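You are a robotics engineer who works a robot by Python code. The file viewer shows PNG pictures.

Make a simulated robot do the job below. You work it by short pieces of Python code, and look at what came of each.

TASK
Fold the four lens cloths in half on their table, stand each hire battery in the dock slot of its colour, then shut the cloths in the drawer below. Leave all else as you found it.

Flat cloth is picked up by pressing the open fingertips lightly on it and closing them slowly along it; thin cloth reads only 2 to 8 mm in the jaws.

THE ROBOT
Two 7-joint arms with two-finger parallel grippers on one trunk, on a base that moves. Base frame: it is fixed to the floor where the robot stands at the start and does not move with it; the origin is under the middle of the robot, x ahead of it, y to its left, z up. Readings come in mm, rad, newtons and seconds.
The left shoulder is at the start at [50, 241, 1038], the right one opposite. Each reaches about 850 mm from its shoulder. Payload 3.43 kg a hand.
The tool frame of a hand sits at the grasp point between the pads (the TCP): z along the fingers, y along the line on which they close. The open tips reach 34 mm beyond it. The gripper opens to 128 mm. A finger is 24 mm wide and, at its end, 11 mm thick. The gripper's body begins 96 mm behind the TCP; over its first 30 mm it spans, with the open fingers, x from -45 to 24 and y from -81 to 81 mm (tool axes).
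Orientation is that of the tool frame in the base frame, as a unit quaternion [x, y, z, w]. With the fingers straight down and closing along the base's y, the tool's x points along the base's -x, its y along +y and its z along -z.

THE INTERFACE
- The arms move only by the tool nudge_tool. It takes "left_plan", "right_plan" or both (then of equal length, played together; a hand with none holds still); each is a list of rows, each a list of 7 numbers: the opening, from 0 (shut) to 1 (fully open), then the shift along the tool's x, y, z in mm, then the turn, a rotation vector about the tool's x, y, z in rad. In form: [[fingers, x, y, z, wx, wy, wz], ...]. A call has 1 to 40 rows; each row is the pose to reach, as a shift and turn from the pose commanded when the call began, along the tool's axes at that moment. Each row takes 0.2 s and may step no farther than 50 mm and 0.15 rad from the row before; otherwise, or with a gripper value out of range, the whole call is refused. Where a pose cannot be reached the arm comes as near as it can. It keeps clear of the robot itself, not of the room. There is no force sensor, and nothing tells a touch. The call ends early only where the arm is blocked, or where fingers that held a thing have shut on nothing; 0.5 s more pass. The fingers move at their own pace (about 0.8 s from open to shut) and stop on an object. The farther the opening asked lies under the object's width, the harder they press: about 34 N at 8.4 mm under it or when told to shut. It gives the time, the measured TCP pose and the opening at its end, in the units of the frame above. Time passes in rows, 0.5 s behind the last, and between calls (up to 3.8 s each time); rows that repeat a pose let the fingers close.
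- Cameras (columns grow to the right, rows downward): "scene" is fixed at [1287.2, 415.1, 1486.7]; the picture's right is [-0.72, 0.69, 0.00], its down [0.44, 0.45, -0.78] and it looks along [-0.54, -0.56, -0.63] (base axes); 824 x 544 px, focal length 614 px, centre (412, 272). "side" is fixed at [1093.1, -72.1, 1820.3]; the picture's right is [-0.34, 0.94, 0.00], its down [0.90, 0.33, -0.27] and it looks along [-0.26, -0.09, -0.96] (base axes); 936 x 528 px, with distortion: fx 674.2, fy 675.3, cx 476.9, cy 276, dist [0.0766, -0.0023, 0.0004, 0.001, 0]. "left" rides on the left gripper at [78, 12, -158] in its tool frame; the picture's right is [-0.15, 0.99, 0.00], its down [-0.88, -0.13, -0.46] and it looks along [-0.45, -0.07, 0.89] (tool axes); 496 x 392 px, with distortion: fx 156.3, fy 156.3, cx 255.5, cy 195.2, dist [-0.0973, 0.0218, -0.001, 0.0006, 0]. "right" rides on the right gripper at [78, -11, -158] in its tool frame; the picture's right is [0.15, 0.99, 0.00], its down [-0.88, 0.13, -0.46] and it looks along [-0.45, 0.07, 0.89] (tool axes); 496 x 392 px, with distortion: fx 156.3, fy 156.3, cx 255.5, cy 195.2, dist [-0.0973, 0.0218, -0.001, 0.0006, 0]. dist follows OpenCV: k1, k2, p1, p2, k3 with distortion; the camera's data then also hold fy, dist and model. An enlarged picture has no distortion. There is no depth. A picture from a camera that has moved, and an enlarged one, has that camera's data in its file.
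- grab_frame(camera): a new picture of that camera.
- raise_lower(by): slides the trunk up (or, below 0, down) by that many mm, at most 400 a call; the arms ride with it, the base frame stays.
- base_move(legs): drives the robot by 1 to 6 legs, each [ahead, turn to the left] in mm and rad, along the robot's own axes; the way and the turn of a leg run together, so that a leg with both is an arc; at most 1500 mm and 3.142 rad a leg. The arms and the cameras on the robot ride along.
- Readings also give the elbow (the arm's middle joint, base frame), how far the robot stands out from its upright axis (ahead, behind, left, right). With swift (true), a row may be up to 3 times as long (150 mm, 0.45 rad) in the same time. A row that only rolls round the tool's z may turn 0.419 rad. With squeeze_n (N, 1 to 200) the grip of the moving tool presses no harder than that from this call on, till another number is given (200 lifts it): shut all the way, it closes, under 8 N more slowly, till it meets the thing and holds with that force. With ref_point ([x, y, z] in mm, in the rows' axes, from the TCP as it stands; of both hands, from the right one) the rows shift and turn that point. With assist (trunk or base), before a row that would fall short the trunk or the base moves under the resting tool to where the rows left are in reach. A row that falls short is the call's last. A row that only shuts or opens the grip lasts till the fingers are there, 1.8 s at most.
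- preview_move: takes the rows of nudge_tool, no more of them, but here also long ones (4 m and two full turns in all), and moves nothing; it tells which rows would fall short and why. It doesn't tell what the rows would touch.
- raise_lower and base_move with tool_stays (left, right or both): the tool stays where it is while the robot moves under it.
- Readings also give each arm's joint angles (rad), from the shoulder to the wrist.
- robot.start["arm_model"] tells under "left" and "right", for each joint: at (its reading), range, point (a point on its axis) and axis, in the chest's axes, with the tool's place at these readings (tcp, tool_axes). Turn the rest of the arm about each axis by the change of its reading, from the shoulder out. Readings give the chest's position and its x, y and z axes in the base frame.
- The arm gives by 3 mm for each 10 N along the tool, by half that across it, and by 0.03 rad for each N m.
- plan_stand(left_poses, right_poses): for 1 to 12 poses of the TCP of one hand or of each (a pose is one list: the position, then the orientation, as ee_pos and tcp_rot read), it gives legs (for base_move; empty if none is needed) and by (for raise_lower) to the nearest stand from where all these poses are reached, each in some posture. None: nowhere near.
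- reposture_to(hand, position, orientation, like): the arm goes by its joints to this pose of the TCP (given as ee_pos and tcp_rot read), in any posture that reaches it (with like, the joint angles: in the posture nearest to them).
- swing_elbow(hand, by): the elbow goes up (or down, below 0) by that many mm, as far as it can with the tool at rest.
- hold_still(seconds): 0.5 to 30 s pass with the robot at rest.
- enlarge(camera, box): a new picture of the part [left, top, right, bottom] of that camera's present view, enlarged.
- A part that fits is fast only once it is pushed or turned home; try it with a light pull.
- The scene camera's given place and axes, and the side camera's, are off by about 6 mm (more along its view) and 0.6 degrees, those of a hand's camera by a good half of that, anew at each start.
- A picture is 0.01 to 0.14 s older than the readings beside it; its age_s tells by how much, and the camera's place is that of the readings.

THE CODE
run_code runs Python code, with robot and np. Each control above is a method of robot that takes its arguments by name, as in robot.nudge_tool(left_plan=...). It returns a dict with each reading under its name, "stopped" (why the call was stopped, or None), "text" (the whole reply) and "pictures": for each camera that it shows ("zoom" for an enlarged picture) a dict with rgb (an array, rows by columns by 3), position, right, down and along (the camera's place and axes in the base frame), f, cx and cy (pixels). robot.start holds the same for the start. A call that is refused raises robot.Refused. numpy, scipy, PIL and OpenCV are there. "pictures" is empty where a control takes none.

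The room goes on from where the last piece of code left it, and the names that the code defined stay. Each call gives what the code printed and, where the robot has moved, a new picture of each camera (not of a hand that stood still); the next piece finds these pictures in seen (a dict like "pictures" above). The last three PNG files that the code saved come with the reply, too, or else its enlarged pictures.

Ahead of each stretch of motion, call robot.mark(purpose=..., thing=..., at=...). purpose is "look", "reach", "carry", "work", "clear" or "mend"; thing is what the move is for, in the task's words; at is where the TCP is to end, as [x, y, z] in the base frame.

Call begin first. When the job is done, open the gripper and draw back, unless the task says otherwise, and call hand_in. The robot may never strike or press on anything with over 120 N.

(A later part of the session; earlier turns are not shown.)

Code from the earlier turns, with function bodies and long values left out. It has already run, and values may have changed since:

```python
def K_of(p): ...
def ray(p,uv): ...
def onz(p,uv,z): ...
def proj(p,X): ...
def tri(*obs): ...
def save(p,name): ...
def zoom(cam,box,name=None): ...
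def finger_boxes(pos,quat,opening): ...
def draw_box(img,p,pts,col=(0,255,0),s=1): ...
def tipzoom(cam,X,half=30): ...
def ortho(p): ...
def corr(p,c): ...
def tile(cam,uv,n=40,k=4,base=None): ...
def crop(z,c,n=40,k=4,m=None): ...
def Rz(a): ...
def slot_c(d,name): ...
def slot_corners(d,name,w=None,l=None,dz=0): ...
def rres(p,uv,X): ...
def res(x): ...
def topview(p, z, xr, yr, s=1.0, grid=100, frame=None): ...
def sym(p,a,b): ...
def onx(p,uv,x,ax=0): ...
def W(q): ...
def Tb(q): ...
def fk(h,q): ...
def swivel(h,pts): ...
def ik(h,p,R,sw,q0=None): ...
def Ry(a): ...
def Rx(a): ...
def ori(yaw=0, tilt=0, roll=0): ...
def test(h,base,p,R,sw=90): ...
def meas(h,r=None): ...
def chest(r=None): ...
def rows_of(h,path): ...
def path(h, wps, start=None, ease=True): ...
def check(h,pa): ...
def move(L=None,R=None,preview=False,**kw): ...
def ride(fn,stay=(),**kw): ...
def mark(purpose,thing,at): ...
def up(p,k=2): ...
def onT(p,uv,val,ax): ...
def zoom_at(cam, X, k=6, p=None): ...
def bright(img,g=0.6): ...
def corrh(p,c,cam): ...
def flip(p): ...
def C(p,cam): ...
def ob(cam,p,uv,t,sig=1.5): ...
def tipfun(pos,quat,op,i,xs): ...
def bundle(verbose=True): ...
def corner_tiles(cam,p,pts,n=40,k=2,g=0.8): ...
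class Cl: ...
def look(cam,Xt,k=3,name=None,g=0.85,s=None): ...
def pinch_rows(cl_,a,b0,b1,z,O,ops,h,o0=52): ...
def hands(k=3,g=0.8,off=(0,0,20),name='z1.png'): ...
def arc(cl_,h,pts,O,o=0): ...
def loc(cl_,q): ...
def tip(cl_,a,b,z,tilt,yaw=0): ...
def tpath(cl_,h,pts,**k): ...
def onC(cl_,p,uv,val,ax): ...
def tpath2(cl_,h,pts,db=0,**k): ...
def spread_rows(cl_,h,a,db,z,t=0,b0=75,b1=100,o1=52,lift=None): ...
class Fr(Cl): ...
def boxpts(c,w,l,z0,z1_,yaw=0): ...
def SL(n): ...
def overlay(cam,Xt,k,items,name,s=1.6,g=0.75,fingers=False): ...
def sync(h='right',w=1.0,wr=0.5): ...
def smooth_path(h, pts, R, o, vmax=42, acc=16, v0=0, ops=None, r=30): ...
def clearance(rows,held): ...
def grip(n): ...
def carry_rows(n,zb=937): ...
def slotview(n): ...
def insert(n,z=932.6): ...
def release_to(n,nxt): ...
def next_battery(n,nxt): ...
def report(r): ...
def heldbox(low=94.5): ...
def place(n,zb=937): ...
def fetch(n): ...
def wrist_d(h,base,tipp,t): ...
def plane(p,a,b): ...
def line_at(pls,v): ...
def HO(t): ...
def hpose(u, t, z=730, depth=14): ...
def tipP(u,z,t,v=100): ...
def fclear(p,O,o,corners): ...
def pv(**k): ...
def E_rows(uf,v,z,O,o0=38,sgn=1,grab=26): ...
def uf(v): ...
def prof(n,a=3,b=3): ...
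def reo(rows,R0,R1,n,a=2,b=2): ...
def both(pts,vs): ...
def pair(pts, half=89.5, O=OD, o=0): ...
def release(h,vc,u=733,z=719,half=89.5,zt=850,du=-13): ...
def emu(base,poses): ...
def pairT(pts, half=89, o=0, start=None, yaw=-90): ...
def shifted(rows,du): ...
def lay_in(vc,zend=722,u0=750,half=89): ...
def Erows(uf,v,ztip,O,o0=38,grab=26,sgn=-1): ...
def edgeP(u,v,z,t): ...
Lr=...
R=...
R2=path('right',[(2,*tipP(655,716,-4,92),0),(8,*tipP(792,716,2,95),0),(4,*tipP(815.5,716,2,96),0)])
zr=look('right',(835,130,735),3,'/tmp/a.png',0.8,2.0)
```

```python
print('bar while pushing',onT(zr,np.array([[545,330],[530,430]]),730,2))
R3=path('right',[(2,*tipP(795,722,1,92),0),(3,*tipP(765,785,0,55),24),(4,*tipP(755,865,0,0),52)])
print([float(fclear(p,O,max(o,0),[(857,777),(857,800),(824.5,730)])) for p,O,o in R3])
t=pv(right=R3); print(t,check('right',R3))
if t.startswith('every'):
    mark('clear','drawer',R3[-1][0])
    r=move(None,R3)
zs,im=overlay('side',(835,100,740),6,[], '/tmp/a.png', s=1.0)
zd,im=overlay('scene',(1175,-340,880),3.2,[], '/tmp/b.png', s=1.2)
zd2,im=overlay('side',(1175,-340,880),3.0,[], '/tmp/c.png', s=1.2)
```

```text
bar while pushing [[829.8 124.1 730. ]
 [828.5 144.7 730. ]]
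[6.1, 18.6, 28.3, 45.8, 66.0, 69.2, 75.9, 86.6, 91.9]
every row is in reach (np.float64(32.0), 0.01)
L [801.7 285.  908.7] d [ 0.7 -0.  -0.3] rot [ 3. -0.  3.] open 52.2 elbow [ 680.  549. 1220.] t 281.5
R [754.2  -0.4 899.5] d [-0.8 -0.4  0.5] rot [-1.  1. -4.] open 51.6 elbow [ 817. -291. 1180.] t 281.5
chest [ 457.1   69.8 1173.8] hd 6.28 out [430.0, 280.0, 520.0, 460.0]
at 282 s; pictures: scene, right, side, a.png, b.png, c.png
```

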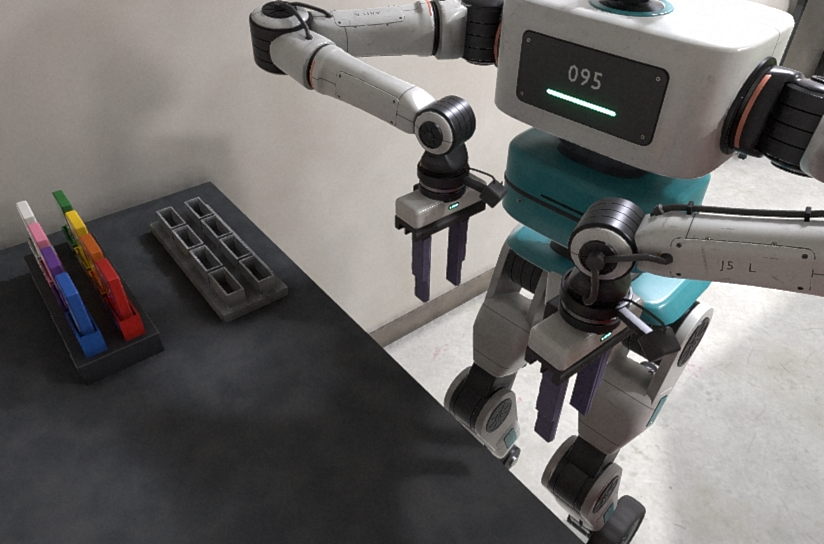

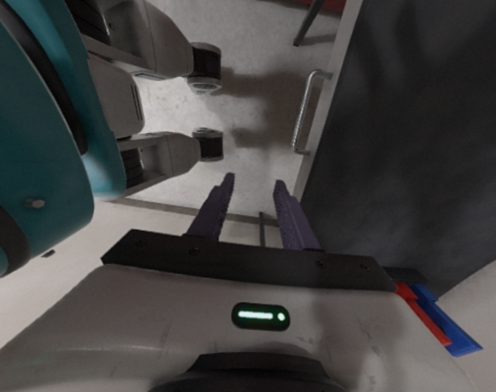

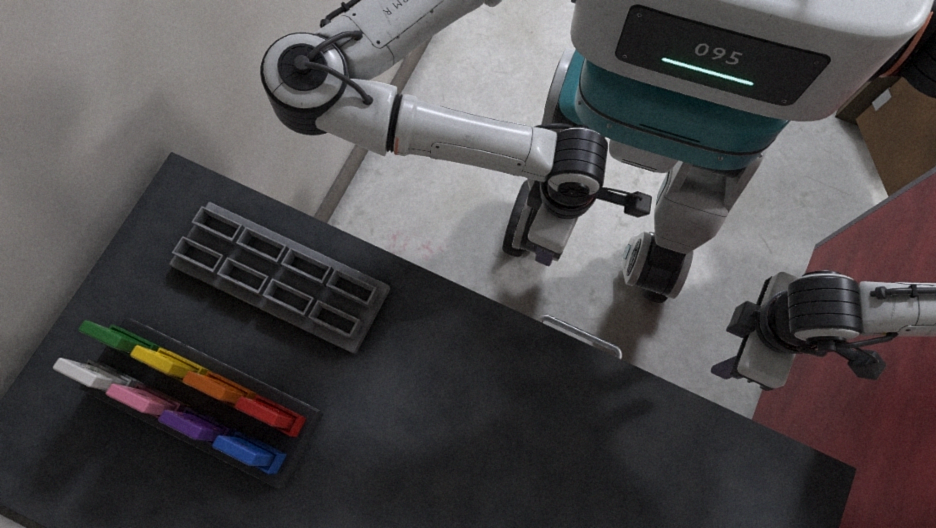

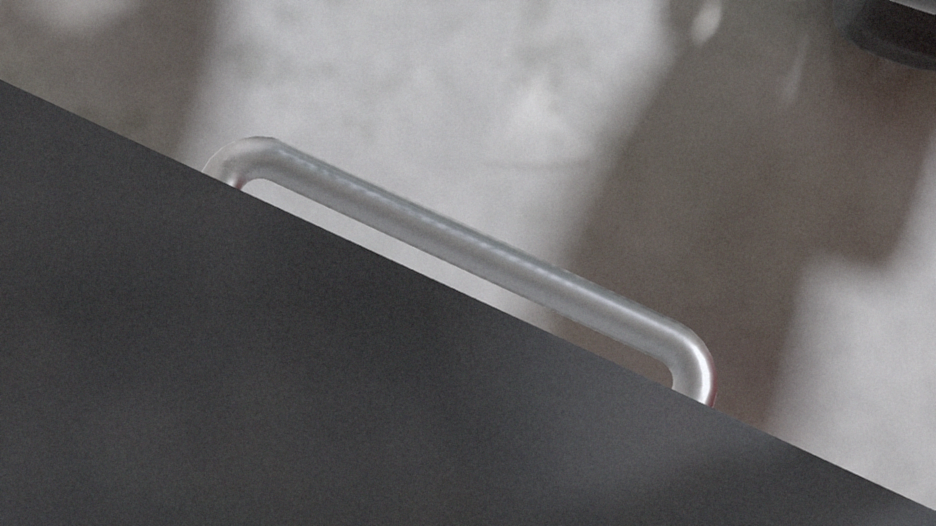

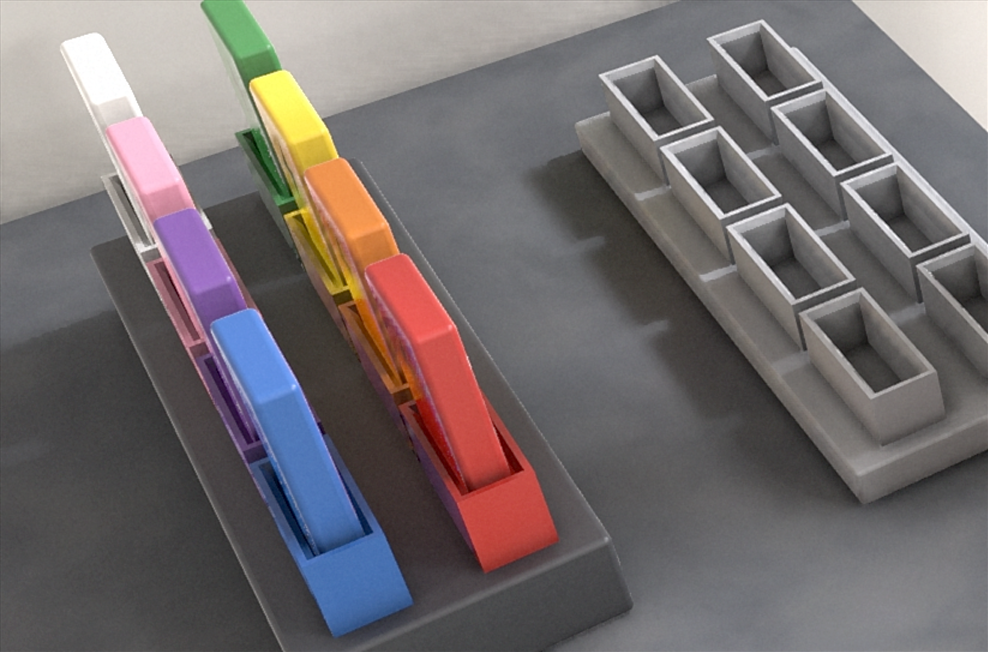

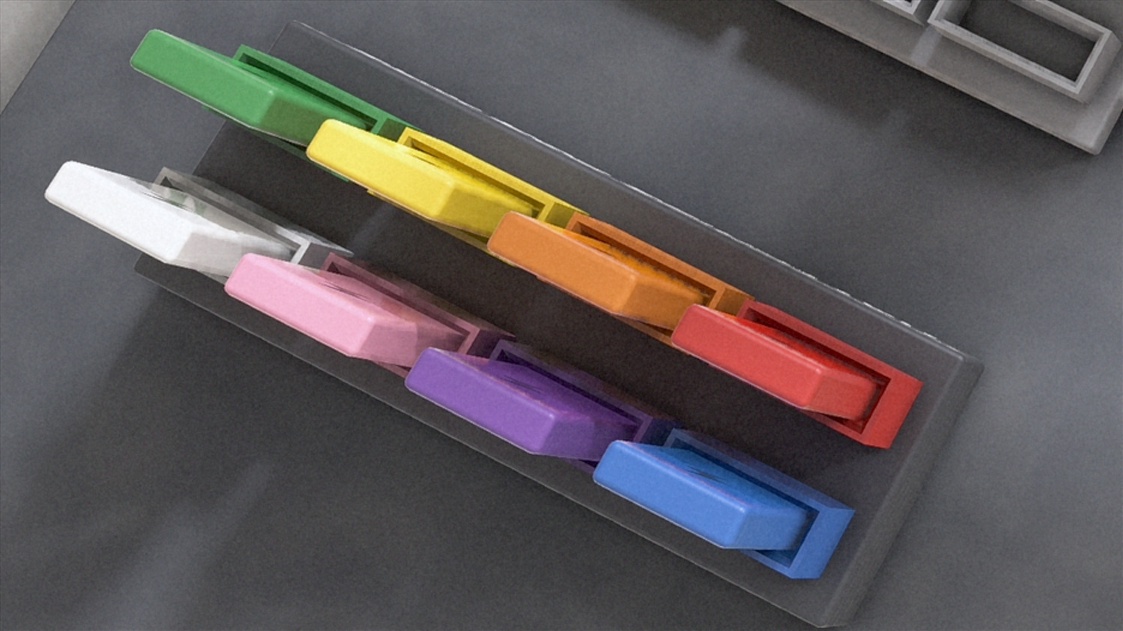

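```python
print('bar now',onT(zs,np.array([[340,193],[600,312]]),730,2))
a=robot.start['pictures']['side']['rgb']; b=robot.grab_frame(camera='side')['pictures']['side']['rgb']
save(np.vstack([bright(a,0.8),bright(b,0.8)]),'/tmp/a.png')
zr=look('right',(850,90,740),2.0,'/tmp/b.png',0.7,2.0)
```

```text
bar now [[829.2  61.7 730. ]
 [829.3 139.  730. ]]
at 282 s; pictures: a.png, b.png
```

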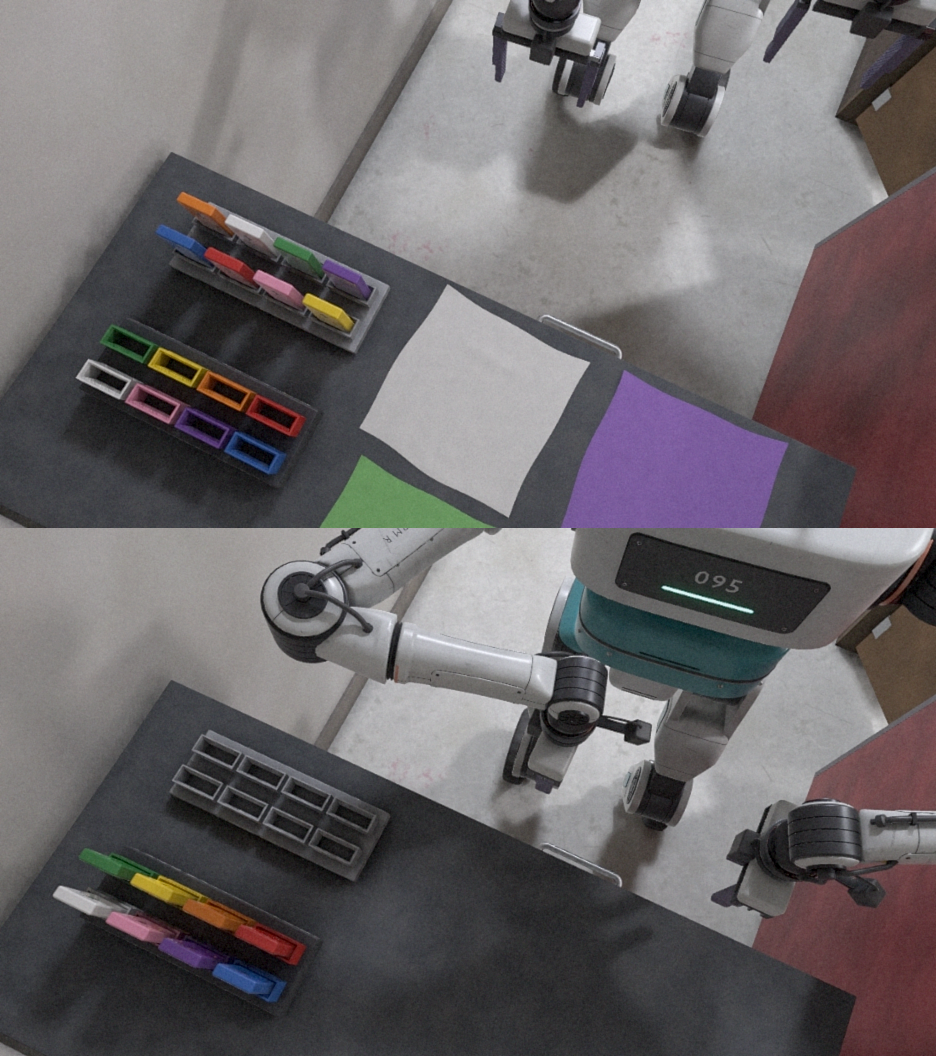

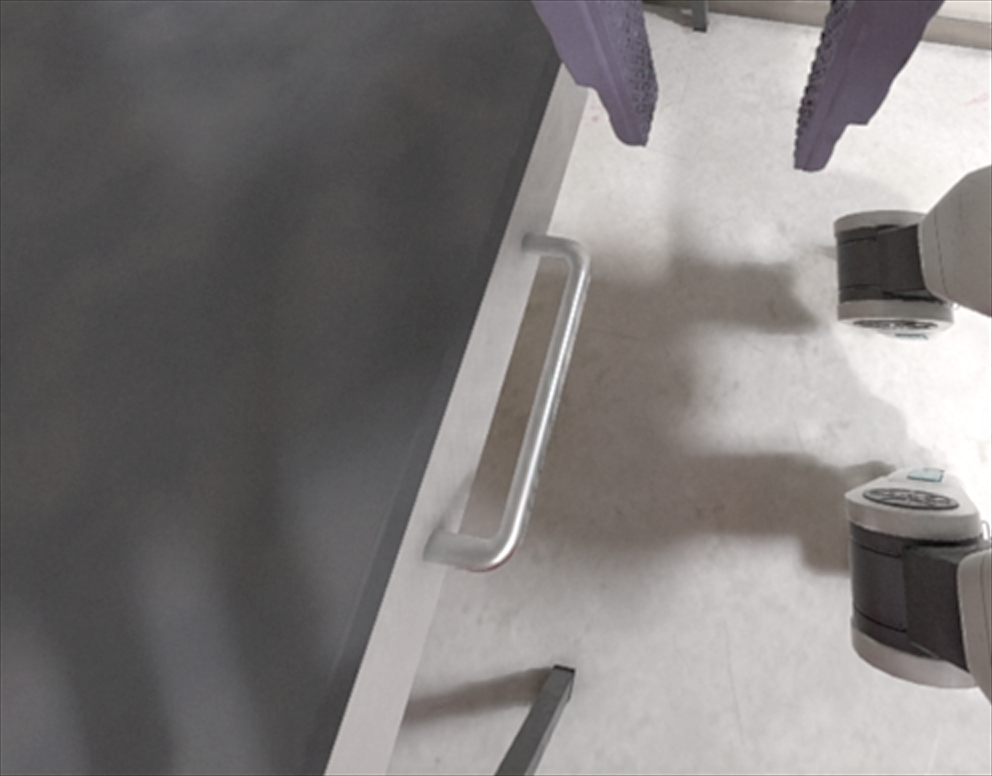

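Request:
hand_in()

```text
Handed in.
```

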